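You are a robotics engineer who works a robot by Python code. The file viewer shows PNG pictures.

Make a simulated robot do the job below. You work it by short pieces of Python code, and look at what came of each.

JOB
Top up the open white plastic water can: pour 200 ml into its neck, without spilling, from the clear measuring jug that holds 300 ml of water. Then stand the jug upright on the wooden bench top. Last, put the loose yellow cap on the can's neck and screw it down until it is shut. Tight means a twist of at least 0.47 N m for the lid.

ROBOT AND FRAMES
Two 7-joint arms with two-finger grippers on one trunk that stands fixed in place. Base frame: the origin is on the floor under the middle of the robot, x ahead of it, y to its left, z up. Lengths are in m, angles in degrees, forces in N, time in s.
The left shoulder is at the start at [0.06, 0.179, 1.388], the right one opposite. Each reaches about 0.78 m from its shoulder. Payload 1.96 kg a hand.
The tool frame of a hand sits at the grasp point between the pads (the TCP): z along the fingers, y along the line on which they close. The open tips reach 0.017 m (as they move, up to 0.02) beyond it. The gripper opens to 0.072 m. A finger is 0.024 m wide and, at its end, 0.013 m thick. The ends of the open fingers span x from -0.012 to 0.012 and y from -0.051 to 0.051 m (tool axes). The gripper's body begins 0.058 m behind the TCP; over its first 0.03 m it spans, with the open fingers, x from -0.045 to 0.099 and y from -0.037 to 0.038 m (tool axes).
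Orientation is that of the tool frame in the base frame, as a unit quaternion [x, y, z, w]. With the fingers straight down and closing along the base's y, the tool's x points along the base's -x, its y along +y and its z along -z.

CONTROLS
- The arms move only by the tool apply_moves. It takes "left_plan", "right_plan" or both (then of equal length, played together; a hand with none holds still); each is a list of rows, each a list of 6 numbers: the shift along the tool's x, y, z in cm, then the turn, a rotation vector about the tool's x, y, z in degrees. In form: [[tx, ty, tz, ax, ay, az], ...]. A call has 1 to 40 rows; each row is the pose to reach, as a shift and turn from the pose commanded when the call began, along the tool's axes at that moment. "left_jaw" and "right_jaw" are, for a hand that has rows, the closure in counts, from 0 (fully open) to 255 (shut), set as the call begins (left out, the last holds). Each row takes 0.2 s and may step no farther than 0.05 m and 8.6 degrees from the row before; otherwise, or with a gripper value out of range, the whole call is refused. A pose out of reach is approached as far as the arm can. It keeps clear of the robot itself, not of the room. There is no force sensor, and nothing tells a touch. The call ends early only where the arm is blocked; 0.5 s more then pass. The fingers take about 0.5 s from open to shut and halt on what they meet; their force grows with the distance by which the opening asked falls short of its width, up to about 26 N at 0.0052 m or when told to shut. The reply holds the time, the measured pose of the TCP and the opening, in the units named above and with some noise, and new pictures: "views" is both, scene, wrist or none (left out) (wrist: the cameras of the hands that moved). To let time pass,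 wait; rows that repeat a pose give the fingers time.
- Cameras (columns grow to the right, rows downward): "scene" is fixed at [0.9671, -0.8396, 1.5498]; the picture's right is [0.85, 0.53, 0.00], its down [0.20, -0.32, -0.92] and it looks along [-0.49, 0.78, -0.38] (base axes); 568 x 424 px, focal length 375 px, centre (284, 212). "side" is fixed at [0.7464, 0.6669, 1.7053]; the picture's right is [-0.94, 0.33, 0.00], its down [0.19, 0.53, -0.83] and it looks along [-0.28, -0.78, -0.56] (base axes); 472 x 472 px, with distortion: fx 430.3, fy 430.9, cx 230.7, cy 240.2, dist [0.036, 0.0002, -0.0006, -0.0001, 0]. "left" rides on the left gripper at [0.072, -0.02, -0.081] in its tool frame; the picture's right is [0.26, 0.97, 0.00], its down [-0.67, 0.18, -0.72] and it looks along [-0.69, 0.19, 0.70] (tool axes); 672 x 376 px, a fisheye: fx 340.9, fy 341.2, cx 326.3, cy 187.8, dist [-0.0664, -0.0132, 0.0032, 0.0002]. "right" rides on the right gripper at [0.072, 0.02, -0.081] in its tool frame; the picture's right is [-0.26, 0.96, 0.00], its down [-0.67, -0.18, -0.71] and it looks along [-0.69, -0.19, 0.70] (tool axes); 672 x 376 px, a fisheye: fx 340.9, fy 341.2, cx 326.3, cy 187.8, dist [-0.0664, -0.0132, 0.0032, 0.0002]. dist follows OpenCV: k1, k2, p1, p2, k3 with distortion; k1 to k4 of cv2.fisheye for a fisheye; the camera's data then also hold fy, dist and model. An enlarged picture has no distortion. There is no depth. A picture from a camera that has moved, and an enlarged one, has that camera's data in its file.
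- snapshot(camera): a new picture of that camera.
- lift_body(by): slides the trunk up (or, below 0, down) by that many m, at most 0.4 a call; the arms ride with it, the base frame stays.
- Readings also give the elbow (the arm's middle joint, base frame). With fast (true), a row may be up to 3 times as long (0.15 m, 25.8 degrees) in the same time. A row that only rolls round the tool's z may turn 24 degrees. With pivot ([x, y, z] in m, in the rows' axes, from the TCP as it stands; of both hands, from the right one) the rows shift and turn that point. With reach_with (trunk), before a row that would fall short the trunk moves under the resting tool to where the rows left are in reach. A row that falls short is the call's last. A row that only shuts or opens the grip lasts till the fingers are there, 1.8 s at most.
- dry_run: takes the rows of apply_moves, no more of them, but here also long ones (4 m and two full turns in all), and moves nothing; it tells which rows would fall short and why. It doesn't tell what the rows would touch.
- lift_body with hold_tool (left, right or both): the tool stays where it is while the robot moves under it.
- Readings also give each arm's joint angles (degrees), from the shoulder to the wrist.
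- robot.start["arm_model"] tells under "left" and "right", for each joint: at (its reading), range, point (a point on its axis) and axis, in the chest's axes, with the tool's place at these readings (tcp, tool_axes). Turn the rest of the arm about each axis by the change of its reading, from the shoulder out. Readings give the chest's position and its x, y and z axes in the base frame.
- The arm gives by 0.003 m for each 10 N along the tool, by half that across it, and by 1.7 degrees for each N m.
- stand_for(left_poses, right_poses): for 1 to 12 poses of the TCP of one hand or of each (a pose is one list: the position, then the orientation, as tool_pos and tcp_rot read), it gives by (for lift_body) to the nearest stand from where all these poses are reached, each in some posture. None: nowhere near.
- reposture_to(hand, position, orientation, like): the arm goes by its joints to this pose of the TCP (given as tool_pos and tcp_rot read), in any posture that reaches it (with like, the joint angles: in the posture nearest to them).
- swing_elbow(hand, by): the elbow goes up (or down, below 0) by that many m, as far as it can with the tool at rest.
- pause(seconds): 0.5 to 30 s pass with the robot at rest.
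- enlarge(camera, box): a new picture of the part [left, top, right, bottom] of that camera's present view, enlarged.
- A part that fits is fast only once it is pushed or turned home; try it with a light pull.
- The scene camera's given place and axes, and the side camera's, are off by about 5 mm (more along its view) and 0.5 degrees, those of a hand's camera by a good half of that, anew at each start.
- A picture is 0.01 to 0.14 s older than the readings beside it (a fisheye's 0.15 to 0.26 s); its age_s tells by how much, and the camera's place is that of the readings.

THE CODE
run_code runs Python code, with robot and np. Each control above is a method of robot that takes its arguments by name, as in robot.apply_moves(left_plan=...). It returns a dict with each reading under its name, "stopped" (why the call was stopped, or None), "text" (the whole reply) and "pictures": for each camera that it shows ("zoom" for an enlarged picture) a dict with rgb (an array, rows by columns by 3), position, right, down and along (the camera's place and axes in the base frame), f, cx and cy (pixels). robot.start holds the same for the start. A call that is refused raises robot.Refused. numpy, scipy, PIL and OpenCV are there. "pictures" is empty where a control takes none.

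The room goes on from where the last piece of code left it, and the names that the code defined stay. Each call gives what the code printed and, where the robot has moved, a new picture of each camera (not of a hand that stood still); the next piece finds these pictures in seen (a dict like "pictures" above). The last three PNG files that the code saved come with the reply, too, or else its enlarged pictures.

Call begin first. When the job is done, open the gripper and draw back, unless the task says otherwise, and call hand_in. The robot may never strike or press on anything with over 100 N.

Request:
begin()

```text
The code runs in /workdir/runs/start0.
time_s: 0.0
left_tool_pos: [0.4473, 0.1276, 1.5892]
left_tcp_rot: [0.0, 1.0, 0.0, -0.001]
left_width: 0.0721
left_joint angles: [35.3, 27.8, 75.1, 55.1, 150.4, -114.0, -155.1]
left_elbow: [0.1857, 0.2268, 1.6225]
right_tool_pos: [0.4919, -0.2547, 1.4393]
right_tcp_rot: [-0.001, 1.0, 0.0, 0.0]
right_width: 0.0718
right_joint angles: [57.7, 36.8, 74.5, 78.1, 144.8, -90.4, -167.1]
right_elbow: [0.1748, -0.3037, 1.5971]
trunk travel left (down, up): [-0.933, 0.057]
chest position: [0.0014, 0.0004, 1.3879]
chest axes: [[1.0, -0.0002, -0.0019], [0.0002, 1.0, 0.0004], [0.0019, -0.0004, 1.0]]
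at 0 s; pictures: scene, right, left, side
```

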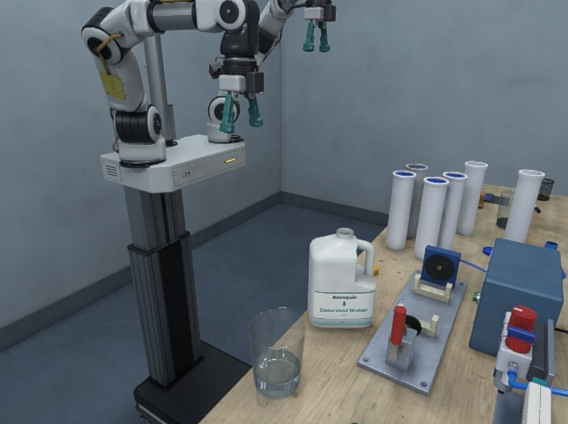

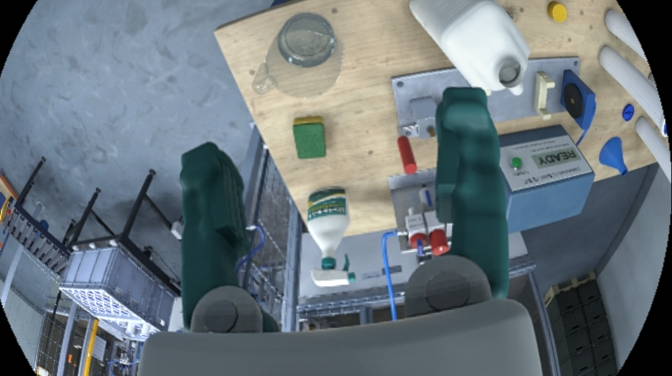

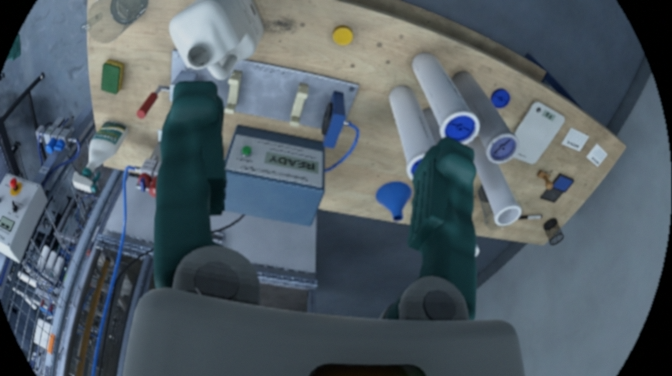

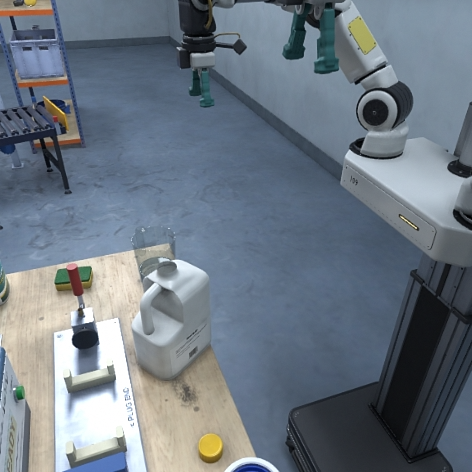

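```python
import pprint
for k,v in robot.start.items():
    if k not in('pictures',): print(k, v)
for k,p in robot.start['pictures'].items():
    print(k,{a:b for a,b in p.items() if a!='rgb'})
r1=robot.enlarge(camera='scene',box=[220,290,350,410])
r2=robot.enlarge(camera='scene',box=[280,210,410,340])
r3=robot.enlarge(camera='side',box=[100,210,260,390])
print({a:b for a,b in r1['pictures']['zoom'].items() if a!='rgb'}, r1['pictures']['zoom']['rgb'].shape)
```

```text
stopped None
text time_s: 0.0
left_tool_pos: [0.4473, 0.1276, 1.5892]
left_tcp_rot: [0.0, 1.0, 0.0, -0.001]
left_width: 0.0721
left_joint angles: [35.3, 27.8, 75.1, 55.1, 150.4, -114.0, -155.1]
left_elbow: [0.1857, 0.2268, 1.6225]
right_tool_pos: [0.4919, -0.2547, 1.4393]
right_tcp_rot: [-0.001, 1.0, 0.0, 0.0]
right_width: 0.0718
right_joint angles: [57.7, 36.8, 74.5, 78.1, 144.8, -90.4, -167.1]
right_elbow: [0.1748, -0.3037, 1.5971]
trunk travel left (down, up): [-0.933, 0.057]
chest position: [0.0014, 0.0004, 1.3879]
chest axes: [[1.0, -0.0002, -0.0019], [0.0002, 1.0, 0.0004], [0.0019, -0.0004, 1.0]]
time_s 0.0
left_tool_pos [0.4473, 0.1276, 1.5892]
left_tcp_rot [0.0, 1.0, 0.0, -0.001]
left_width 0.0721
left_joint angles [35.3, 27.8, 75.1, 55.1, 150.4, -114.0, -155.1]
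left_elbow [0.1857, 0.2268, 1.6225]
right_tool_pos [0.4919, -0.2547, 1.4393]
right_tcp_rot [-0.001, 1.0, 0.0, 0.0]
right_width 0.0718
right_joint angles [57.7, 36.8, 74.5, 78.1, 144.8, -90.4, -167.1]
right_elbow [0.1748, -0.3037, 1.5971]
trunk travel left (down, up) [-0.933, 0.057]
chest position [0.0014, 0.0004, 1.3879]
chest axes [[1.0, -0.0002, -0.0019], [0.0002, 1.0, 0.0004], [0.0019, -0.0004, 1.0]]
arm_model {'left': {'at': [35.28, 27.78, 75.09, 55.08, 150.42, -114.04, -155.09], 'range': [[-129.0, 129.0], [-18.0, 155.0], [-147.0, 147.0], [2.0, 147.0], [-164.0, 164.0], [-115.0, 55.0], [-172.0, 172.0]], 'point': [[0.0575, 0.1791, -0.0996], [0.0573, 0.1791, 0.0004], [0.088, 0.201, 0.0721], [0.1853, 0.2292, 0.2353], [0.2641, 0.2113, 0.3038], [0.4402, 0.1293, 0.3911], [0.4404, 0.1293, 0.3211]], 'axis': [[-0.0019, 0.0004, 1.0], [-0.5776, 0.8163, -0.0015], [-0.3788, -0.2695, -0.8854], [0.5503, 0.7036, -0.4496], [-0.827, 0.3848, -0.4099], [-0.4215, -0.9068, -0.0008], [-0.0028, 0.0005, 1.0]], 'slides': [False, False, False, False, False, False, False], 'tcp': [0.4407, 0.1293, 0.2031], 'tool_axes': [[-1.0, 0.0003, -0.0028], [0.0003, 1.0, -0.0005], [0.0028, -0.0005, -1.0]]}, 'right': {'at': [57.7, 36.77, 74.53, 78.13, 144.76, -90.43, -167.06], 'range': [[-129.0, 129.0], [-18.0, 155.0], [-147.0, 147.0], [2.0, 147.0], [-164.0, 164.0], [-115.0, 55.0], [-172.0, 172.0]], 'point': [[0.0575, -0.178, -0.0994], [0.0573, -0.178, 0.0006], [0.0831, -0.2189, 0.0655], [0.1754, -0.3029, 0.2116], [0.2772, -0.3, 0.2409], [0.4847, -0.2525, 0.2431], [0.4849, -0.2525, 0.1731]], 'axis': [[0.0019, -0.0004, -1.0], [0.8452, 0.5344, 0.0014], [0.3183, -0.5056, 0.8019], [-0.1883, 0.7953, 0.5762], [0.9747, 0.2233, 0.0104], [0.2233, -0.9748, 0.001], [0.003, -0.0003, -1.0]], 'slides': [False, False, False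, False, False, False, False], 'tcp': [0.4852, -0.2525, 0.0551], 'tool_axes': [[-1.0, 0.0007, -0.003], [0.0007, 1.0, -0.0003], [0.003, -0.0003, -1.0]]}}
scene {'position': array([ 0.9671, -0.8396,  1.5498]), 'right': array([0.8456, 0.5339, 0.    ]), 'down': array([ 0.2033, -0.322 , -0.9247]), 'along': array([-0.4937,  0.7819, -0.3808]), 'f': 375.3, 'cx': 284.0, 'cy': 212.0, 'age_s': 0.035}
right {'position': array([ 0.4185, -0.2342,  1.5212]), 'right': array([2.628e-01, 9.648e-01, 1.000e-04]), 'down': array([ 0.6756, -0.1841,  0.7139]), 'along': array([ 0.6888, -0.1876, -0.7002]), 'f': 340.9, 'cx': 326.3, 'cy': 187.8, 'fy': 341.2, 'dist': array([-0.0664, -0.0132,  0.0032,  0.0002]), 'model': 'fisheye', 'age_s': 0.158}
left {'position': array([0.3755, 0.109 , 1.6695]), 'right': array([-0.2617,  0.9651,  0.0012]), 'down': array([0.6748, 0.182 , 0.7151]), 'along': array([ 0.6901,  0.1879, -0.699 ]), 'f': 340.9, 'cx': 326.3, 'cy': 187.8, 'fy': 341.2, 'dist': array([-0.0664, -0.0132,  0.0032,  0.0002]), 'model': 'fisheye', 'age_s': 0.228}
side {'position': array([0.7464, 0.6669, 1.7053]), 'right': array([-0.9427,  0.3336,  0.    ]), 'down': array([ 0.1881,  0.5317, -0.8258]), 'along': array([-0.2754, -0.7785, -0.564 ]), 'f': 430.3, 'cx': 230.7, 'cy': 240.2, 'fy': 430.9, 'dist': array([ 0.036 ,  0.0002, -0.0006, -0.0001,  0.    ]), 'model': 'radial', 'age_s': 0.035}
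{'position': array([ 0.9671, -0.8396,  1.5498]), 'right': array([0.8456, 0.5339, 0.    ]), 'down': array([ 0.2033, -0.322 , -0.9247]), 'along': array([-0.4937,  0.7819, -0.3808]), 'f': 1326.0, 'cx': 280.5, 'cy': -275.6, 'age_s': 0.035} (424, 568, 3)
at 0 s; pictures: 002_zoom.png, 003_zoom.png, 004_zoom.png
```

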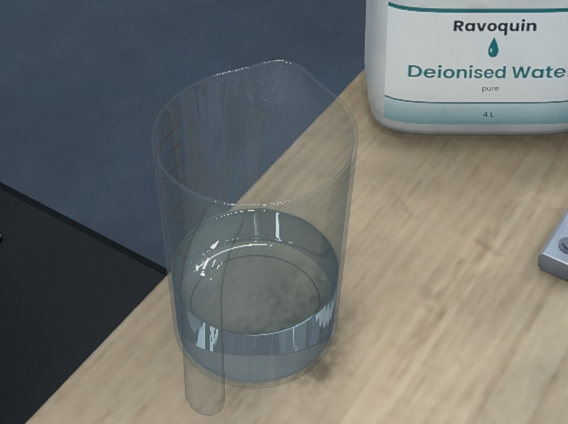

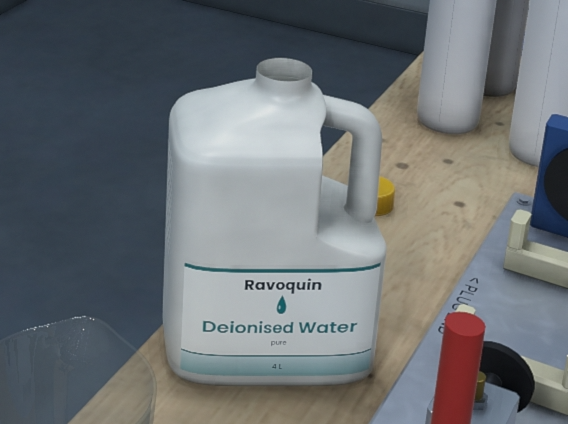

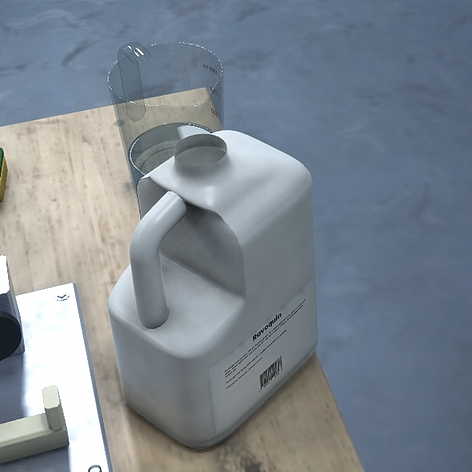

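```python
import cv2, pickle
from PIL import Image, ImageDraw
from scipy.spatial.transform import Rotation as Rot
from scipy.optimize import least_squares
np.set_printoptions(precision=4,suppress=True)
def camR(p): return np.array([p['right'],p['down'],p['along']],float)
def ray(p,u,v):
    fx=p['f'];fy=p.get('fy',fx)
    m=p.get('model')
    if m=='fisheye':
        K=np.array([[fx,0,p['cx']],[0,fy,p['cy']],[0,0,1.]])
        x,y=cv2.fisheye.undistortPoints(np.array([[[u,v]]],float),K,np.array(p['dist'],float))[0,0]
    elif m=='radial':
        K=np.array([[fx,0,p['cx']],[0,fy,p['cy']],[0,0,1.]])
        x,y=cv2.undistortPoints(np.array([[[u,v]]],float),K,np.array(p['dist'],float))[0,0]
    else:
        x,y=(u-p['cx'])/fx,(v-p['cy'])/fy
    d=camR(p).T@np.array([x,y,1.]); return np.array(p['position'],float),d/np.linalg.norm(d)
def proj(p,X):
    X=np.atleast_2d(np.array(X,float)); c=(X-p['position'])@camR(p).T
    fx=p['f'];fy=p.get('fy',fx); m=p.get('model')
    if m=='fisheye':
        r=np.hypot(c[:,0],c[:,1]); th=np.arctan2(r,c[:,2]); k=p['dist']
        td=th*(1+k[0]*th**2+k[1]*th**4+k[2]*th**6+k[3]*th**8)
        s=td/np.maximum(r,1e-12); x=c[:,0]*s;y=c[:,1]*s
    else:
        x=c[:,0]/c[:,2];y=c[:,1]/c[:,2]
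        if m=='radial':
            k1,k2,p1,p2,k3=p['dist'];r2=x*x+y*y;g=1+k1*r2+k2*r2**2+k3*r2**3
            x,y=x*g+2*p1*x*y+p2*(r2+2*x*x),y*g+p1*(r2+2*y*y)+2*p2*x*y
    return np.stack([fx*x+p['cx'],fy*y+p['cy']],1)
def tri(*obs):
    A=np.zeros((3,3));b=np.zeros(3);rs=[]
    for p,u,v in obs:
        o,d=ray(p,u,v);M=np.eye(3)-np.outer(d,d);A+=M;b+=M@o;rs.append((o,M))
    X=np.linalg.solve(A,b)
    return X,[round(float(np.linalg.norm(M@(X-o))),4) for o,M in rs]
def onz(p,u,v,z):
    o,d=ray(p,u,v);return o+d*(z-o[2])/d[2]
def zoom(cam,box):
    return robot.enlarge(camera=cam,box=[int(b) for b in box])['pictures']['zoom']
S0=robot.start['pictures']
zs1=r1['pictures']['zoom'];zs2=r2['pictures']['zoom'];zd1=r3['pictures']['zoom']
print('neck',tri((zs2,284,69),(zd1,201,147)))
print('neck',tri((zs2,284,69),(zd1,201,147),(S0['right'],509,72),(S0['left'],199,55)))
print('cap',tri((S0['side'],210,444),(S0['right'],559,12),(S0['left'],342,36)))
print('corner',tri((S0['right'],215,31),(S0['side'],150,246)))
za=zoom('right',[230,0,370,110])
zb=zoom('side',[115,215,195,295])
zc=zoom('side',[170,410,240,472])
```

```text
neck (array([ 0.6397, -0.0461,  1.1531]), [0.0056, 0.0056])
neck (array([ 0.6364, -0.0449,  1.1515]), [0.0079, 0.0047, 0.0022, 0.0047])
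cap (array([0.6269, 0.2174, 0.9208]), [0.0024, 0.0027, 0.0026])
corner (array([ 0.5839, -0.5203,  0.8712]), [0.0275, 0.0275])
at 0 s; pictures: 005_zoom.png, 006_zoom.png, 007_zoom.png
```

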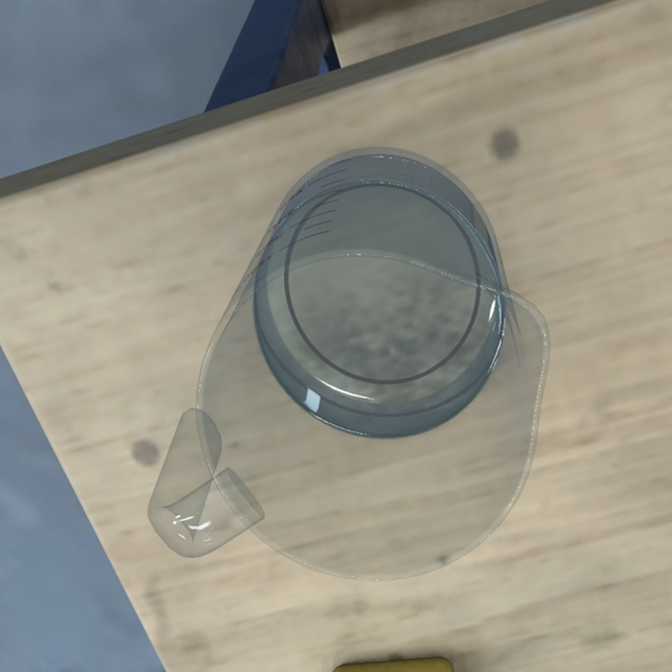

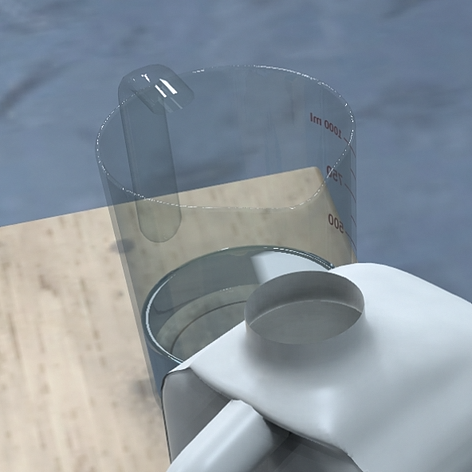

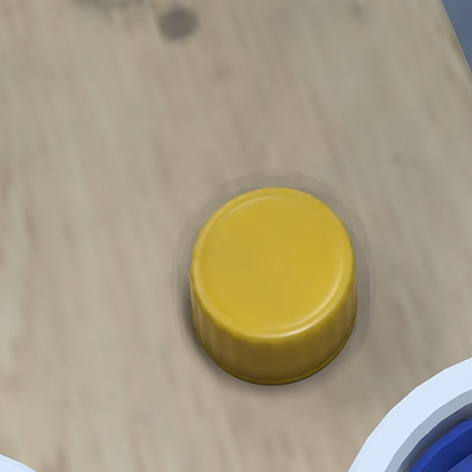

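```python
print('spout',tri((za,545,318),(zs1,280,61)))
print('hbot',tri((za,197,425),(zs1,205,405),(zb,160,228)))
print('knot',tri((za,146,452),(zb,124,246)))
for z in (0.89,0.90,0.91):
    print(z,onz(za,146,452,z),onz(zb,124,246,z))
    print('corner',onz(S0['right'],215,31,z),onz(zb,320,167,z))
for z in (1.04,1.05,1.06,1.07):
    print(z,[onz(za,*q,z) for q in [(197,390),(380,579),(535,450),(350,252),(545,318)]])
    print('  ',[onz(zs1,*q,z) for q in [(152,140),(250,205),(358,135),(280,61)]])
    print('  ',[onz(zb,*q,z) for q in [(97,150),(250,66),(355,125),(270,208)]])
```

```text
spout (array([ 0.6015, -0.2581,  1.0398]), [0.0017, 0.0017])
hbot (array([ 0.6489, -0.4181,  0.9338]), [0.0012, 0.0031, 0.002])
knot (array([ 0.6648, -0.4562,  0.9018]), [0.0014, 0.0014])
0.89 [ 0.6709 -0.4613  0.89  ] [ 0.6625 -0.4713  0.89  ]
corner [ 0.5536 -0.4996  0.89  ] [ 0.5464 -0.5093  0.89  ]
0.9 [ 0.6669 -0.4577  0.9   ] [ 0.6635 -0.4573  0.9   ]
corner [ 0.5514 -0.4954  0.9   ] [ 0.5489 -0.4949  0.9   ]
0.91 [ 0.6629 -0.4541  0.91  ] [ 0.6645 -0.4434  0.91  ]
corner [ 0.5493 -0.4912  0.91  ] [ 0.5513 -0.4805  0.91  ]
1.04 [array([ 0.5947, -0.3804,  1.04  ]), array([ 0.6825, -0.3411,  1.04  ]), array([ 0.6473, -0.2709,  1.04  ]), array([ 0.5655, -0.3139,  1.04  ]), array([ 0.6028, -0.2569,  1.04  ])]
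   [array([ 0.5779, -0.3613,  1.04  ]), array([ 0.6542, -0.3747,  1.04  ]), array([ 0.6757, -0.2944,  1.04  ]), array([ 0.6007, -0.2599,  1.04  ])]
   [array([ 0.6776, -0.341 ,  1.04  ]), array([ 0.5961, -0.389 ,  1.04  ]), array([ 0.56  , -0.3215,  1.04  ]), array([ 0.6115, -0.2687,  1.04  ])]
1.05 [array([ 0.591 , -0.3774,  1.05  ]), array([ 0.677 , -0.3389,  1.05  ]), array([ 0.6426, -0.2701,  1.05  ]), array([ 0.5624, -0.3122,  1.05  ]), array([ 0.599 , -0.2565,  1.05  ])]
   [array([ 0.5856, -0.3706,  1.05  ]), array([ 0.6603, -0.3838,  1.05  ]), array([ 0.6814, -0.3051,  1.05  ]), array([ 0.6079, -0.2712,  1.05  ])]
   [array([ 0.6786, -0.3258,  1.05  ]), array([ 0.5984, -0.3732,  1.05  ]), array([ 0.5628, -0.3066,  1.05  ]), array([ 0.6136, -0.2547,  1.05  ])]
1.06 [array([ 0.5874, -0.3743,  1.06  ]), array([ 0.6715, -0.3367,  1.06  ]), array([ 0.6378, -0.2693,  1.06  ]), array([ 0.5594, -0.3106,  1.06  ]), array([ 0.5952, -0.256 ,  1.06  ])]
   [array([ 0.5932, -0.38  ,  1.06  ]), array([ 0.6665, -0.3929,  1.06  ]), array([ 0.6871, -0.3158,  1.06  ]), array([ 0.6151, -0.2826,  1.06  ])]
   [array([ 0.6796, -0.3107,  1.06  ]), array([ 0.6007, -0.3573,  1.06  ]), array([ 0.5656, -0.2918,  1.06  ]), array([ 0.6156, -0.2406,  1.06  ])]
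1.07 [array([ 0.5837, -0.3713,  1.07  ]), array([ 0.666 , -0.3345,  1.07  ]), array([ 0.6331, -0.2686,  1.07  ]), array([ 0.5563, -0.3089,  1.07  ]), array([ 0.5913, -0.2555,  1.07  ])]
   [array([ 0.6008, -0.3894,  1.07  ]), array([ 0.6726, -0.402 ,  1.07  ]), array([ 0.6929, -0.3265,  1.07  ]), array([ 0.6222, -0.294 ,  1.07  ])]
   [array([ 0.6807, -0.2955,  1.07  ]), array([ 0.6029, -0.3414,  1.07  ]), array([ 0.5684, -0.2769,  1.07  ]), array([ 0.6176, -0.2266,  1.07  ])]
at 0 s; pictures: none, as the robot has not moved
```

```python
AM=robot.start['arm_model']
last=dict(robot.start)
def q2R(q): return Rot.from_quat(q).as_matrix()
def R2q(R): return Rot.from_matrix(R).as_quat()
def rv(v): return Rot.from_rotvec(np.radians(np.array(v,float))).as_matrix()
def Rz(a): return rv([0,0,a])
def meas(h,r=None):
    r=r or last
    return np.array(r[h+'_tool_pos']),q2R(r[h+'_tcp_rot'])
cmd={h:meas(h) for h in('left','right')}
def fk(h,q,cz=None,full=False):
    m=AM[h];R=np.eye(3);t=np.zeros(3);pts=[]
    for i in range(7):
        a=np.array(m['axis'][i]);a=a/np.linalg.norm(a);p=np.array(m['point'][i])
        pts.append(R@p+t)
        Ri=rv(a*(q[i]-m['at'][i]));ti=p-Ri@p
        t=R@ti+t;R=R@Ri
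    c=np.array(last['chest position']);
    if cz is not None:c[2]=cz
    C=np.array(last['chest axes']).T
    P=C@(R@np.array(m['tcp'])+t)+c;RR=C@R@np.array(m['tool_axes']).T
    if full:return P,RR,np.array(pts)@C.T+c
    return P,RR
def ik(h,p,R,cz=None,q0=None,n=1,seed=0):
    rg=np.array(AM[h]['range']);rs=np.random.RandomState(seed);out=[]
    for k in range(n):
        s=np.array(q0,float) if (k==0 and q0 is not None) else rs.uniform(rg[:,0],rg[:,1])
        s=np.clip(s,rg[:,0]+1.01,rg[:,1]-1.01)
        def f(q):
            P,RR=fk(h,q,cz)
            return np.r_[(P-p)*100,Rot.from_matrix(RR@R.T).as_rotvec()*20,(q-s)*2e-4]
        o=least_squares(f,s,bounds=(rg[:,0]+1,rg[:,1]-1),max_nfev=60)
        e=np.linalg.norm(o.fun[:6])
        if e<0.1: out.append((o.x,np.min(np.minimum(o.x-rg[:,0],rg[:,1]-o.x))))
    return out
def frame(z,x):
    z=np.array(z,float);z/=np.linalg.norm(z);x=np.array(x,float);x=x-z*(x@z);x/=np.linalg.norm(x)
    return np.array([x,np.cross(z,x),z]).T
def upd(r):
    global last
    last={**last,**{k:v for k,v in r.items() if k!='pictures'}}
    return r
def show(hs=('left','right')):
    print('t',last['time_s'],'stopped',last.get('stopped'),'chest z',last['chest position'][2])
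    for h in hs:
        p,R=meas(h);pc,Rc=cmd[h]
        print(h,p,'err mm',((p-pc)*1000).round(1),'rot err',np.degrees(Rot.from_matrix(R@Rc.T).as_rotvec()).round(2),'w',last[h+'_width'],'q',last[h+'_joint angles'],'elb',last[h+'_elbow'])
def torow(h,p,R):
    p0,R0=cmd[h]
    return [float(x) for x in np.r_[R0.T@(np.array(p)-p0)*100,np.degrees(Rot.from_matrix(R0.T@R).as_rotvec())]]
def interp(a,b,step=0.03,astep=6,nmin=1):
    p0,R0=a;p1,R1=b;p1=np.array(p1,float);w=Rot.from_matrix(R0.T@R1).as_rotvec()
    n=int(max(nmin,np.ceil(np.linalg.norm(p1-p0)/step),np.ceil(np.degrees(np.linalg.norm(w))/astep)))
    return [(p0+(p1-p0)*i/n,R0@Rot.from_rotvec(w*i/n).as_matrix()) for i in range(1,n+1)]
def play(h,poses,jaw=None,views='none'):
    r=None
    for i in range(0,len(poses),40):
        ch=poses[i:i+40]
        kw={h+'_plan':[torow(h,*x) for x in ch],'views':views}
        if jaw is not None: kw[h+'_jaw']=int(jaw)
        r=upd(robot.apply_moves(**kw))
        cmd[h]=(np.array(ch[-1][0],float),ch[-1][1])
        if r['stopped']:
            print('STOPPED',r['stopped']);cmd[h]=meas(h);break
    return r
def move(h,p=None,R=None,jaw=None,step=0.03,astep=6,nmin=1,views='none'):
    p=cmd[h][0] if p is None else p;R=cmd[h][1] if R is None else R
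    return play(h,interp(cmd[h],(p,R),step,astep,nmin),jaw,views)
def dry(h,poses):
    r=robot.dry_run(**{h+'_plan':[torow(h,*x) for x in poses]});return r['text']
def lift(by,hold=None):
    z0=last['chest position'][2]
    r=upd(robot.lift_body(by=by,**({'hold_tool':hold} if hold else {})))
    for h in cmd:
        if not(hold==h or hold=='both'): cmd[h]=(cmd[h][0]+[0,0,last['chest position'][2]-z0],cmd[h][1])
    return r
def repos(h,p,R,like=None):
    kw={} if like is None else {'like':[float(x) for x in like]}
    r=upd(robot.reposture_to(hand=h,position=[float(x) for x in p],orientation=[float(x) for x in R2q(R)],**kw))
    cmd[h]=(np.array(p,float),R) if not r['stopped'] else meas(h)
    return r
print(fk('right',last['right_joint angles']),meas('right'))
az=17
RB=frame([np.cos(np.radians(az)),np.sin(np.radians(az)),0],[0,0,1])
for cz in (1.05,1.15,1.25):
    print('cz',cz)
    for q,m in ik('right',np.array([0.649,-0.418,1.0]),RB,cz,n=10): print(q.round(0),round(m),fk('right',q,cz,True)[2][3])
    print('pour')
    for q,m in ik('right',np.array([0.66,-0.13,1.31]),RB@Rz(-75),cz,n=10): print(q.round(0),round(m),fk('right',q,cz,True)[2][3])
```

```text
(array([ 0.4868, -0.2523,  1.4419]), array([[-1.    ,  0.0009,  0.0013],
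       [ 0.0009,  1.    ,  0.0013],
       [-0.0013,  0.0013, -1.    ]])) (array([ 0.4919, -0.2547,  1.4393]), array([[-1.   , -0.002,  0.   ],
       [-0.002,  1.   ,  0.   ],
       [-0.   ,  0.   , -1.   ]]))
cz 1.05
[74. 85. 75. 74. 43. 23. 54.] 32 [ 0.1646 -0.4278  1.0659]
[ 76. 101.  94.  74. -15.  19.  93.] 36 [ 0.1577 -0.4263  1.0015]
[ 75. 105.  99.  74. -28.  21. 102.] 34 [ 0.1586 -0.4225  0.9863]
[  16.   61.  -32.   74.  -45.  -75. -127.] 40 [ 0.2936 -0.2641  1.1572]
[70. 75. 62. 74. 66. 30. 43.] 25 [ 0.1766 -0.4173  1.1023]
[  49.   58.   20.   74.  -76.  -53. -140.] 32 [ 0.2303 -0.3537  1.167 ]
[   9.   66.  -45.   74.  -35.  -79. -121.] 36 [ 0.3085 -0.2402  1.1385]
[  23.   58.  -21.   74.  -52.  -70. -131.] 41 [ 0.2808 -0.2835  1.1667]
[  75.   89.   80.   74. -151.  -21. -117.] 13 [ 0.1609 -0.4298  1.0477]
pour
[ 53.  41.  86.  79.  81. -11. -18.] 59 [ 0.1937 -0.302   1.2513]
[ -45.   27.  -65.   79.  -64.  -35. -167.] 5 [ 0.177  -0.1039  1.2842]
[ 52.  34.  77.  79.  83.  -5. -11.] 52 [ 0.1831 -0.2811  1.2692]
[  49.   29.   69.   79. -157.    0. -125.] 7 [ 0.1765 -0.2631  1.2804]
[49. 29. 69. 79. 32. -0. 46.] 47 [ 0.1766 -0.2634  1.2802]
[ 38.  21.  50.  79. -82.  -7. 171.] 1 [ 0.1691 -0.231   1.2934]
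[  49.   29.   69.   79. -139.    0. -143.] 25 [ 0.1767 -0.2636  1.2801]
cz 1.15
[71. 97. 71. 66. 43. 29. 45.] 26 [ 0.1777 -0.4183  1.1059]
[  22.   74.  -22.   66.  -44.  -75. -136.] 36 [ 0.3015 -0.2919  1.1956]
[66. 88. 57. 66. 66. 36. 35.] 19 [ 0.1944 -0.4134  1.1418]
[  47.   73.   19.   66.  -76.  -56. -147.] 25 [ 0.2485 -0.3668  1.1979]
[  18.   76.  -30.   66.  -38.  -77. -133.] 38 [ 0.3093 -0.277   1.1877]
[  24.   73.  -19.   66.  -47.  -73. -137.] 35 [ 0.2976 -0.2987  1.1984]
[  72.  102.   78.   66. -151.  -26. -128.] 13 [ 0.1722 -0.4171  1.0888]
pour
[ 57.  60.  93.  94.  33. -21.  13.] 53 [ 0.2147 -0.353   1.288 ]
[ -55.   52.  -87.   94.  -34.  -53. -171.] 1 [ 0.2104 -0.0227  1.315 ]
[ 56.  67.  99.  94.  38. -25.  -1.] 48 [ 0.225  -0.3628  1.2605]
[  56.   49.   84.   94. -163.   17. -140.] 1 [ 0.201  -0.3299  1.3254]
[ 54.  39.  74.  94.  -4. -16.  72.] 53 [ 0.1907 -0.3009  1.354 ]
[ 19.  20.  22.  94. -38. -25. 133.] 38 [ 0.1773 -0.2052  1.3938]
[  56.   49.   84.   94. -163.   17. -140.] 1 [ 0.201  -0.3299  1.3254]
cz 1.25
[ 62. 111.  73.  46.  34.  39.  44.] 16 [ 0.204  -0.381   1.1428]
[  19.   98.  -38.   46.  -24.  -76. -132.] 39 [ 0.3012 -0.2839  1.1877]
[ 60. 106.  62.  46.  51.  42.  39.] 13 [ 0.2131 -0.3824  1.1593]
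[  47.   94.   24.   46.  -84.  -57. -147.] 25 [ 0.2525 -0.3618  1.1997]
[  25.   94.  -23.   46.  -39.  -73. -138.] 34 [ 0.2943 -0.3044  1.2004]
[  31.   92.   -9.   46.  -52.  -69. -142.] 30 [ 0.2849 -0.3223  1.2062]
[  60.  106.   61.   46. -129.  -42. -142.] 30 [ 0.2133 -0.3823  1.1596]
pour
[ 57.  74.  89. 101.   7. -27.  24.] 46 [ 0.2301 -0.3759  1.3238]
[ -55.   73.  -88.  101.  -14.  -62. -171.] 1 [0.2362 0.0132 1.3291]
[ 56.  87.  97. 101.  17. -29.   1.] 46 [ 0.2375 -0.3818  1.2707]
[ 31.  32.  37. 101. -26. -35. 107.] 46 [ 0.2125 -0.2446  1.4647]
[ 20.  29.  23. 101. -27. -38. 116.] 46 [ 0.212  -0.2187  1.4715]
at 0 s; pictures: none, as the robot has not moved
```

```python
P={}
def zat(cam,X,half,name=None):
    s=upd(robot.snapshot(camera=cam))['pictures'][cam]
    u,v=proj(s,X)[0];H,W=s['rgb'].shape[:2]
    hw=half;hh=half*(H/W if cam=='scene' else 1)
    b=[max(0,u-hw),max(0,v-hh),min(W,u+hw),min(H,v+hh)]
    z=zoom(cam,b)
    if cam in('left','right'): z['tool']=meas(cam)
    z['cam']=cam
    if name:P[name]=z
    return z
NECK=np.array([0.636,-0.045,1.152]);CAP=np.array([0.627,0.217,0.92]);JUG=np.array([0.62,-0.33,0.98])
zat('left',NECK,28,'L0neck');zat('right',NECK,28,'R0neck');zat('left',CAP,28,'L0cap')
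r=lift(-0.21);show()
```

```text
t 3.2 stopped None chest z 1.1775
left [0.4455 0.1282 1.3789] err mm [-1.8  0.6  0.1] rot err [ 0.11  0.   -0.  ] w 0.0721 q [35.3, 27.7, 75.1, 55.2, 150.5, -114.0, -155.1] elb [0.1896, 0.2297, 1.4115]
right [ 0.4907 -0.2534  1.2312] err mm [-1.2  1.3  2.3] rot err [-0.    0.11 -0.11] w 0.0718 q [57.6, 36.7, 74.4, 78.0, 144.9, -90.5, -167.2] elb [0.1771, -0.3029, 1.3892]
at 3 s; pictures: scene, right, left, side, 009_zoom.png, 011_zoom.png, 013_zoom.png
```

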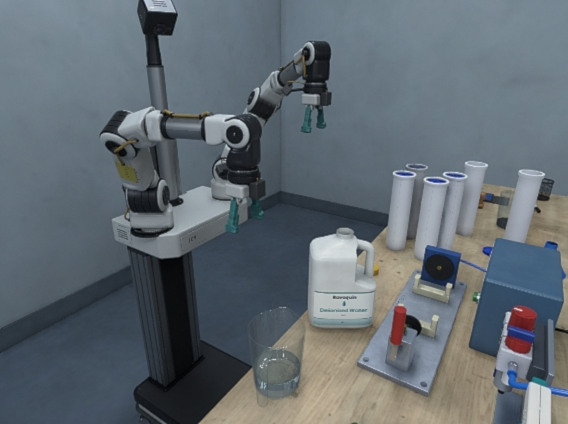

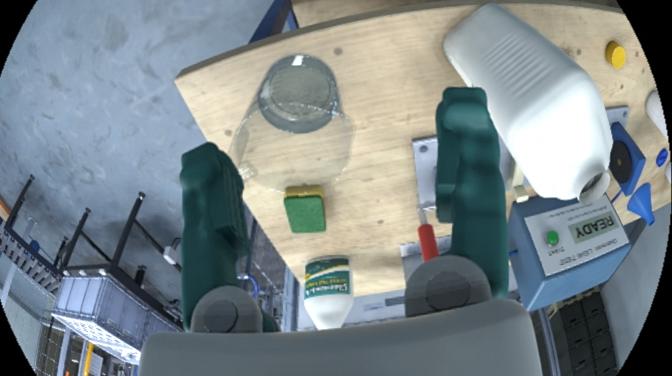

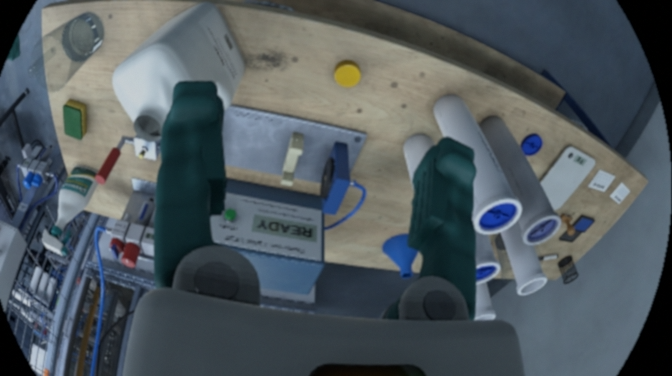

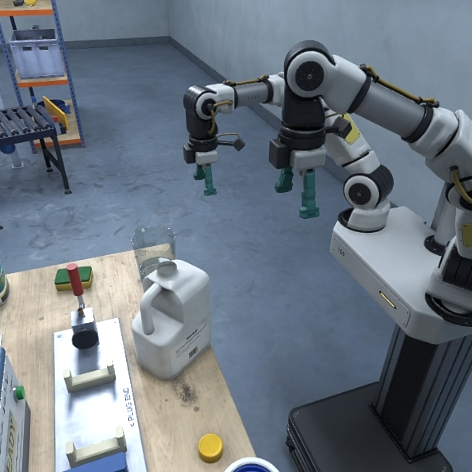

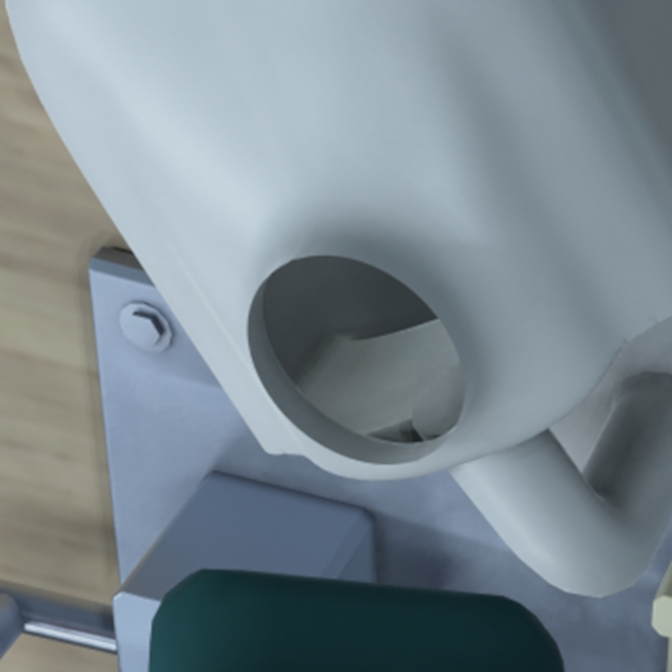

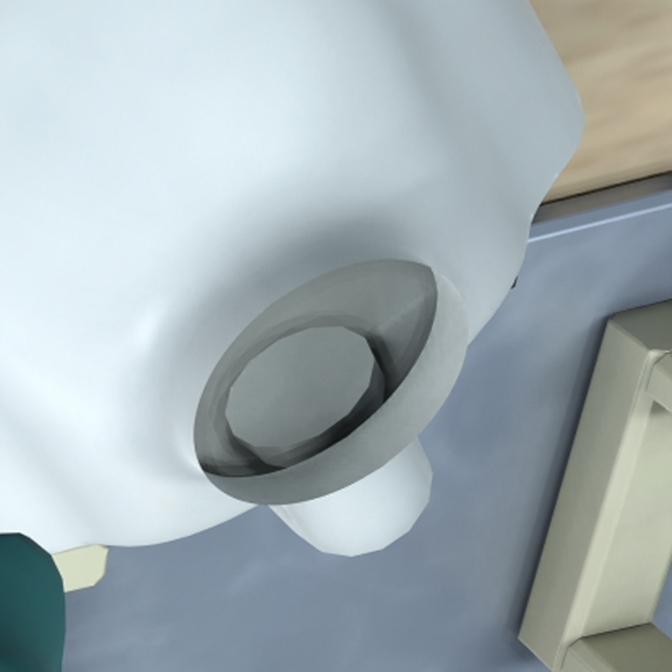

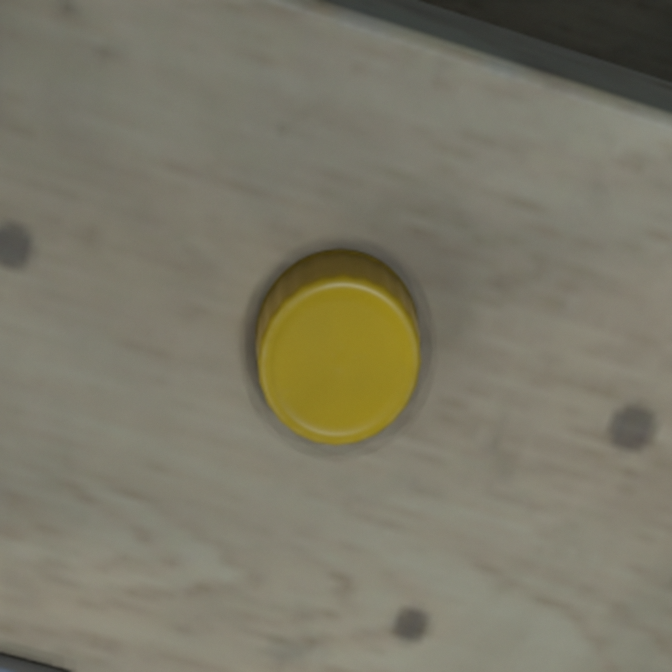

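```python
P['R0jug']=za;za['cam']='right';za['tool']=meas('right',robot.start)
zat('right',[0.625,-0.34,0.99],85,'R1jug')
move('right',[0.38,-0.36,1.27])
tp=np.array([0.42,-0.49,1.2])
sol=ik('right',tp,RB,q0=[75,80,75,90,30,10,50],n=1);print(sol)
repos('right',tp,RB,like=sol[0][0]);show()
```

```text
[(array([114.4167,  52.6432,  66.3579, 105.563 ,  61.3283,  49.611 ,
        51.9228]), np.float64(5.389003679635898))]
t 9.7 stopped None chest z 1.1764
left [0.4469 0.1262 1.3791] err mm [-0.4 -1.4  0.3] rot err [ 0.11  0.   -0.  ] w 0.0721 q [34.8, 28.1, 74.8, 54.7, 150.1, -114.2, -155.1] elb [0.1892, 0.2303, 1.4101]
right [ 0.4192 -0.489   1.2007] err mm [-0.8  1.   0.7] rot err [-0.09  0.07  0.15] w 0.0718 q [114.4, 51.1, 65.3, 106.0, 62.7, 50.9, 51.2] elb [-0.001, -0.3895, 1.3361]
at 10 s; pictures: scene, right, side, 017_zoom.png
```

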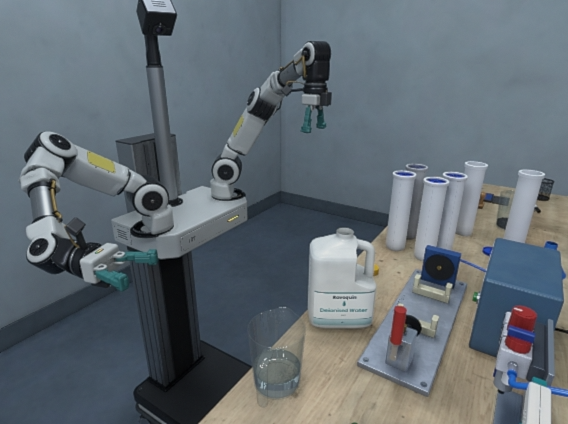

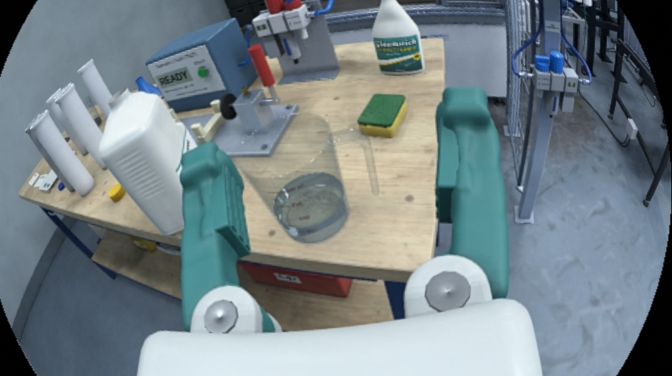

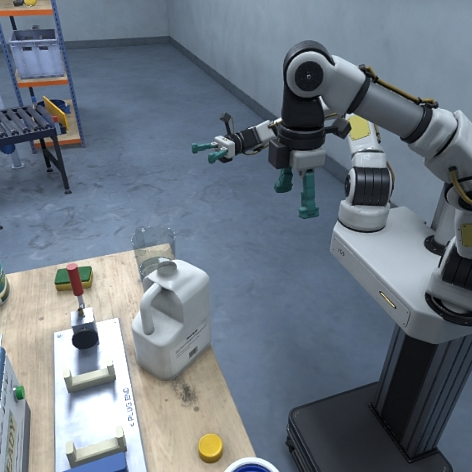

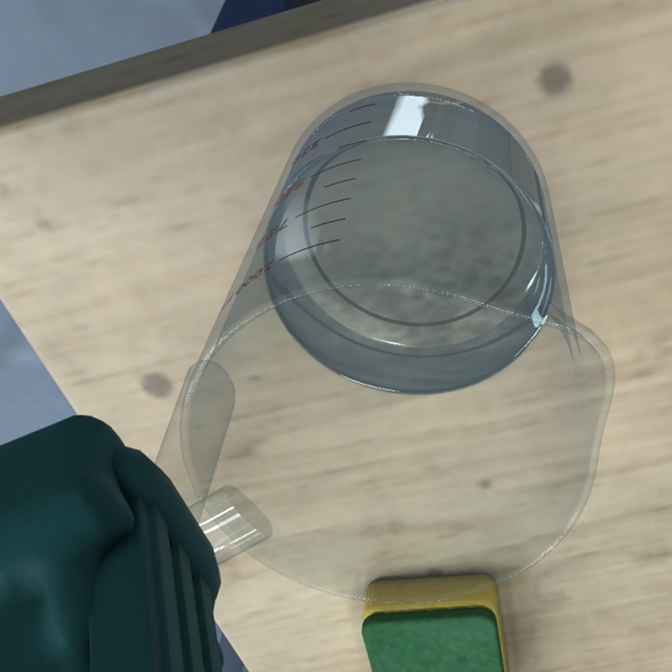

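```python
zat('right',[0.625,-0.35,0.98],95,'R2jug')
def tf(az,pitch=0,roll=0):
    a,b=np.radians(az),np.radians(pitch)
    z=[np.cos(a)*np.cos(b),np.sin(a)*np.cos(b),np.sin(b)]
    return frame(z,[0,0,1])@Rz(roll)
tgt=(np.array([0.46,-0.42,1.02]),tf(8,18))
print(dry('right',[tgt]))
move('right',*tgt);show(['right'])
zat('right',[0.625,-0.35,0.98],125,'R3jug')
```

```text
every row is in reach
t 12.3 stopped None chest z 1.1788
right [ 0.4594 -0.418   1.0211] err mm [-0.6  2.   1.1] rot err [ 0.11 -0.02  0.15] w 0.0718 q [108.9, 100.5, 59.0, 106.5, 65.4, 43.9, 3.7] elb [0.0024, -0.4326, 1.1117]
at 12 s; pictures: scene, right, side, 022_zoom.png, 026_zoom.png
```

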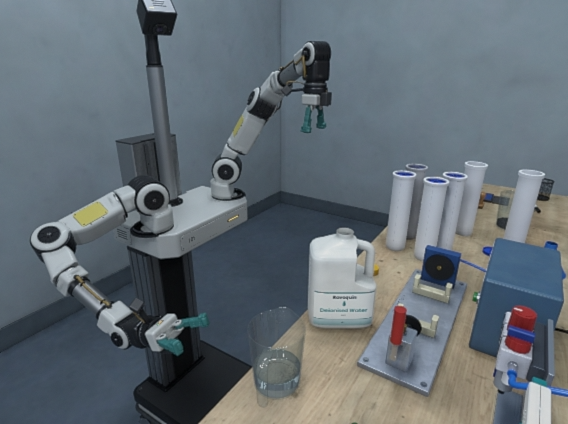

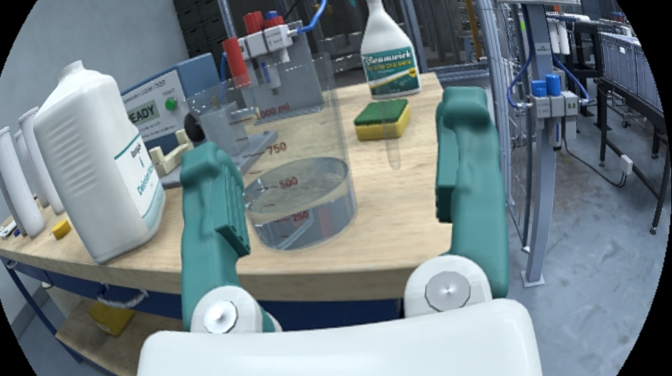

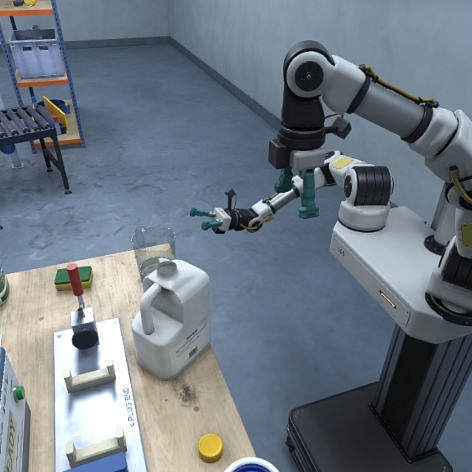

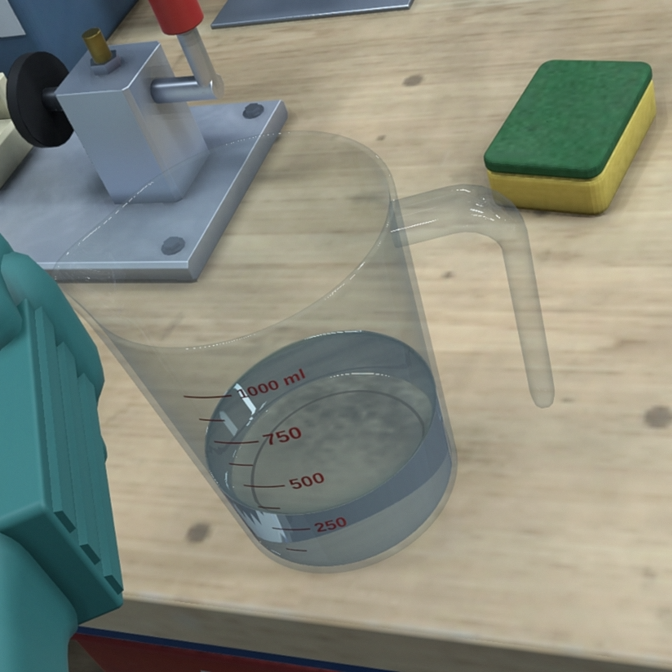

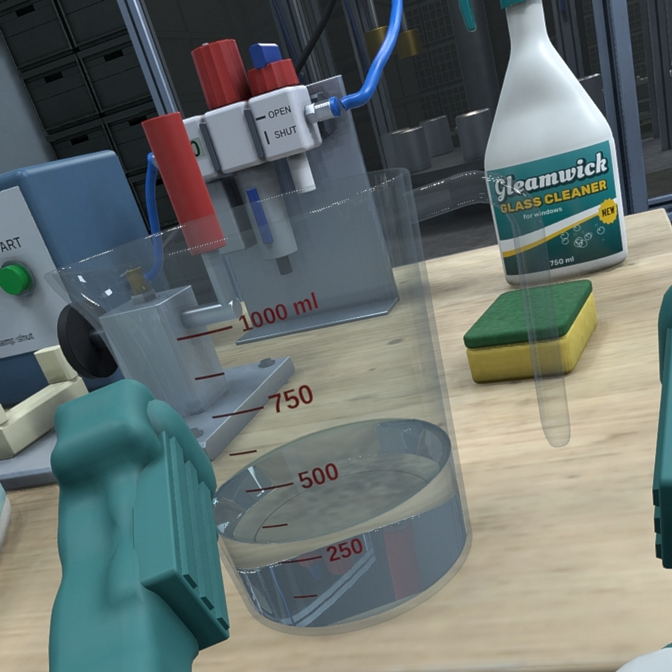

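```python
obs={
'm1000a':{'R2jug':(184,397),'R3jug':(178,339),'R1jug':(339,240)},
'm1000b':{'R2jug':(232,397),'R3jug':(232,327),'R1jug':(280,259)},
'm750a':{'R2jug':(214,442),'R3jug':(212,417),'R1jug':(350,199)},
'm750b':{'R2jug':(258,442),'R3jug':(264,408),'R1jug':(296,215)},
'm500a':{'R2jug':(244,485),'R3jug':(246,491),'R1jug':(361,160)},
'm500b':{'R2jug':(284,486),'R3jug':(294,484),'R1jug':(311,174)},
'm250a':{'R2jug':(272,529),'R3jug':(277,562),'R1jug':(370,122)},
'm250b':{'R2jug':(309,529),'R3jug':(322,557),'R1jug':(325,136)},
'm125a':{'R2jug':(286,549),'R3jug':(294,597),'R1jug':(375,104)},
'm125b':{'R2jug':(306,550),'R3jug':(317,596),'R1jug':(351,111)},
'knotA':{'R2jug':(656,417),'R1jug':(156,384),'R0jug':(146,452)},
'knotB':{'R2jug':(198,533),'R1jug':(554,78),'R0jug':(505,144)},
'spout':{'R2jug':(54,270),'R3jug':(48,272),'R1jug':(610,358),'R0jug':(546,320)},
'htip':{'R2jug':(545,407),'R3jug':(559,445)},
}
for k,o in obs.items(): print(k,tri(*[(P[n],*uv) for n,uv in o.items()]))
for n in ('R0jug','R1jug','R2jug','R3jug'):
    p=P[n];t,R=p['tool'];print(n,R.T@(p['position']-t),p['f'],p['cx'],p['cy'],p.get('model'))
print(robot.start['pictures']['right']['position'])
```

```text
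m1000a (array([ 0.5623, -0.3223,  1.0201]), [0.002, 0.0013, 0.0012])
m1000b (array([ 0.5637, -0.3404,  1.0198]), [0.0021, 0.0014, 0.0012])
m750a (array([ 0.5642, -0.3223,  0.9933]), [0.002, 0.001, 0.0012])
m750b (array([ 0.5656, -0.3399,  0.9928]), [0.0016, 0.0013, 0.0009])
m500a (array([ 0.5666, -0.3224,  0.9643]), [0.0018, 0.001, 0.001])
m500b (array([ 0.5675, -0.3395,  0.964 ]), [0.0015, 0.0013, 0.0008])
m250a (array([ 0.5681, -0.3227,  0.9337]), [0.002, 0.001, 0.0012])
m250b (array([ 0.5695, -0.339 ,  0.9332]), [0.0015, 0.0011, 0.0007])
m125a (array([ 0.5696, -0.3228,  0.917 ]), [0.0017, 0.0008, 0.001])
m125b (array([ 0.5702, -0.3316,  0.9163]), [0.0014, 0.0008, 0.0008])
knotA (array([ 0.6677, -0.4588,  0.8964]), [0.0013, 0.0007, 0.0007])
knotB (array([ 0.5866, -0.2637,  0.8943]), [0.0015, 0.0007, 0.0008])
spout (array([ 0.6021, -0.2568,  1.044 ]), [0.0028, 0.0015, 0.0017, 0.0002])
htip (array([ 0.6382, -0.4205,  0.9322]), [0.0002, 0.0002])
R0jug [ 0.0734  0.0206 -0.0819] 1382.5 466.8 952.3 None
R1jug [ 0.0732  0.0193 -0.081 ] 1178.8 510.4 582.9 None
R2jug [ 0.071   0.0207 -0.0814] 1116.6 378.5 380.5 None
R3jug [ 0.0734  0.0205 -0.0818] 753.2 401.6 486.3 None
[ 0.4185 -0.2342  1.5212]
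at 12 s; pictures: none, as the robot has not moved
```

```python
def circfit(items,x0,fixz=None):
    # items: list of (pic,[(u,v)..]); horizontal circle
    def f(x):
        z=x[3] if fixz is None else fixz
        a=np.linspace(0,2*np.pi,1441);C=np.c_[x[0]+x[2]*np.cos(a),x[1]+x[2]*np.sin(a),np.full_like(a,z)]
        out=[]
        for p,pts in items:
            uv=proj(p,C);d=np.linalg.norm(np.array(x[:2].tolist()+[z])-p['position'])
            for q in pts:
                i=np.argmin(((uv-q)**2).sum(1));i=min(i,len(a)-2);t=uv[i+1]-uv[i];t/=np.linalg.norm(t)
                e=np.array(q)-uv[i];out.append((e[0]*t[1]-e[1]*t[0])/p['f']*d*1000)
        return np.array(out)
    o=least_squares(f,x0,diff_step=1e-4);return o.x,o.fun.round(1)
rim=[(P['R0jug'],[(197,390),(215,325),(290,265),(230,490),(300,560),(380,579),(470,550),(520,490)]),
(P['R1jug'],[(181,430),(200,360),(260,310),(330,288),(290,577),(400,602),(500,580),(570,525)]),
(P['R2jug'],[(200,348),(280,330),(350,280),(392,210),(375,155),(320,131),(250,142)])]
print(circfit(rim,[0.62,-0.33,0.058,1.044]))
wat=[(P['R0jug'],[(254,300),(380,181),(505,310),(380,437)]),
(P['R1jug'],[(264,262),(400,137),(553,265),(410,393)]),
(P['R2jug'],[(206,445),(350,331),(441,395),(280,515)]),
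(P['R3jug'],[(216,505),(390,420),(453,452),(280,544)])]
print(circfit(wat,[0.62,-0.33,0.05,0.94]))
def onplane(p,u,v,X0,n):
    o,d=ray(p,u,v);return o+d*((np.array(X0)-o)@n)/(d@n)
JC=np.array([0.619,-0.329,0.0]);sd=np.array([0.6021,-0.2568,0])-np.array([0.6382,-0.4205,0]);sd/=np.linalg.norm(sd);print(np.degrees(np.arctan2(sd[1],sd[0])))
sn=np.array([sd[1],-sd[0],0])
for nm,pts in (('R3jug',[(48,272),(405,170),(412,182),(418,212),(480,172),(478,200),(515,240),(540,235),(526,330),(556,330),(541,425),(570,425),(559,446)]),('R2jug',[(54,270),(500,250),(528,240),(514,320),(541,320),(530,395),(554,395)])):
  for q in pts:
    X=onplane(P[nm],*q,JC,sn);print(nm,q,round((X-JC)@sd,4),round(X[2],4))
```

```text
(array([ 0.6232, -0.3266,  0.06  ,  1.0411]), array([-0.8, -1.9,  0.3,  2.7,  0.4, -0.4, -0.4,  0.1, -0.7, -0.5,  1.2,
        2.2, -1.4, -1.5, -0.8, -0.7, -0.6, -1.9, -0.1,  1.2,  1.2, -0.1,
        1.8]))
(array([ 0.6235, -0.3273,  0.0515,  0.9386]), array([ 0.6,  0.7, -0.2,  0.6,  0.4,  0.9, -0.2, -0.3, -1.2,  1.5, -0.6,
       -2.3,  0.5, -1.1, -0.8,  1.2]))
102.43612616670693
R3jug (48, 272) 0.0744 1.0454
R3jug (405, 170) -0.0591 1.046
R3jug (412, 182) -0.0605 1.0417
R3jug (418, 212) -0.0601 1.0318
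R3jug (480, 172) -0.0836 1.039
R3jug (478, 200) -0.0811 1.0304
R3jug (515, 240) -0.091 1.0141
R3jug (540, 235) -0.0998 1.0136
R3jug (526, 330) -0.089 0.9813
R3jug (556, 330) -0.0998 0.9785
R3jug (541, 425) -0.0879 0.9422
R3jug (570, 425) -0.099 0.9394
R3jug (559, 446) -0.0933 0.9315
R2jug (54, 270) 0.0758 1.0398
R2jug (500, 250) -0.0909 1.0167
R2jug (528, 240) -0.1014 1.0193
R2jug (514, 320) -0.0898 0.9818
R2jug (541, 320) -0.0997 0.9799
R2jug (530, 395) -0.0887 0.9393
R2jug (554, 395) -0.0982 0.9376
at 12 s; pictures: none, as the robot has not moved
```

```python
P['S1']=zs1;P['S2']=zs2;P['D1']=zd1;P['Db']=zb;P['Dc']=zc
for n,c in (('S1','scene'),('S2','scene'),('D1','side'),('Db','side'),('Dc','side')):P[n]['cam']=c
MNT={c:np.zeros(6) for c in('left','right','scene','side')}
def corr(p,m=None,e=None):
    m=MNT[p['cam']] if m is None else m
    if e is not None:m=m+e
    Rc=camR(p).T
    u,_,vt=np.linalg.svd(Rc);Rc=u@vt
    q=dict(p);q['position']=np.array(p['position'])+Rc@m[:3]/1000
    R=Rc@rv(m[3:]);q['right'],q['down'],q['along']=R.T
    return q
def BA(obs,verbose=True):
    names=list(obs);pics=sorted({n for o in obs.values() for n in o});cams=list(MNT)
    hp=[n for n in pics if P[n]['cam'] in('left','right')]
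    X0=np.array([tri(*[(P[n],*uv) for n,uv in obs[k].items()])[0] for k in names])
    def unpack(x):
        m={c:x[6*i:6*i+6] for i,c in enumerate(cams)};k=24
        e={n:x[k+6*i:k+6*i+6] for i,n in enumerate(hp)};k+=6*len(hp)
        return m,e,X0+x[k:].reshape(-1,3)/1000
    def f(x):
        m,e,X=unpack(x);out=[]
        for n in pics:
            q=corr(P[n],m[P[n]['cam']],e.get(n))
            idx=[i for i,k in enumerate(names) if n in obs[k]]
            out.append(((proj(q,X[idx])-np.array([obs[names[i]][n] for i in idx]))/1.2).ravel())
        for c in cams: out.append(m[c]/(np.array([2,2,2,.25,.25,.25]) if c in('left','right') else np.array([4,4,7,.4,.4,.4])))
        for n in hp: out.append(e[n]/np.array([.8,.8,.8,.1,.1,.1]))
        return np.concatenate(out)
    o=least_squares(f,np.zeros(24+6*len(hp)+3*len(names)),loss='soft_l1',f_scale=2)
    m,e,X=unpack(o.x)
    for c in cams:MNT[c]=m[c].copy()
    for n in hp:P[n]['e']=e[n].copy()
    if verbose:
        print({c:m[c].round(2) for c in cams})
        for i,k in enumerate(names):
            print(k,X[i],[round(float(np.linalg.norm(proj(C(n),X[i])[0]-obs[k][n])),1) for n in obs[k]])
    return dict(zip(names,X))
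def C(n):
    p=P[n] if isinstance(n,str) else n
    return corr(p,None,p.get('e'))
obs['knotA']['Db']=(124,246)
obs['spout']['S1']=(280,61)
del obs['spout']['R3jug']
XB=BA(obs)
rim=[(C(n),q[1]) for n,q in zip(('R0jug','R1jug','R2jug'),rim)]
print(circfit(rim,[0.62,-0.33,0.058,1.044]))
wat=[(C(n),q[1]) for n,q in zip(('R0jug','R1jug','R2jug','R3jug'),wat)]
print(circfit(wat,[0.62,-0.33,0.05,0.94]))
```

```text
{'left': array([0., 0., 0., 0., 0., 0.]), 'right': array([-3.14, -1.65,  0.59,  0.01,  0.13, -0.02]), 'scene': array([-0.15, -1.82,  1.36,  0.29, -0.02,  0.01]), 'side': array([-0.02, -0.33,  0.03,  0.08, -0.  ,  0.02])}
m1000a [ 0.5596 -0.3227  1.0236] [0.4, 0.2, 0.2]
m1000b [ 0.561  -0.3404  1.0233] [0.9, 0.7, 0.5]
m750a [ 0.5614 -0.3227  0.9973] [0.4, 0.6, 0.8]
m750b [ 0.5627 -0.34    0.9967] [0.7, 0.8, 1.0]
m500a [ 0.5637 -0.3229  0.9689] [0.2, 0.6, 0.4]
m500b [ 0.5646 -0.3396  0.9685] [1.0, 1.2, 1.4]
m250a [ 0.5652 -0.3231  0.9388] [1.0, 0.9, 1.0]
m250b [ 0.5666 -0.3392  0.9382] [1.0, 0.9, 0.8]
m125a [ 0.5667 -0.3233  0.9223] [0.3, 0.4, 0.6]
m125b [ 0.5672 -0.332   0.9217] [0.7, 0.6, 0.3]
knotA [ 0.6632 -0.4573  0.9027] [0.5, 1.0, 0.6, 0.0]
knotB [ 0.5829 -0.2653  0.9014] [0.3, 0.9, 0.9]
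spout [ 0.5991 -0.2583  1.0464] [1.1, 2.3, 1.3, 0.1]
htip [ 0.6401 -0.418   0.9333] [0.8, 0.8]
(array([ 0.6181, -0.3272,  0.059 ,  1.0466]), array([-0.6, -1.7,  0.5,  2.7,  0.2, -0.6, -0.7, -0.3, -0.1, -0.7,  0.3,
        0.9,  0.1,  0. ,  0.5,  0.2,  0.7, -1.1,  0.2,  0.4, -0.4, -1.2,
        1. ]))
(array([ 0.6197, -0.3278,  0.0507,  0.9434]), array([ 0.2,  0.3, -0.2,  0.7,  0.1,  0.1,  0.2,  0.4, -1.2, -0.5, -0.8,
       -0.2,  0.8, -0.2, -0.1,  0.3]))
at 12 s; pictures: none, as the robot has not moved
```

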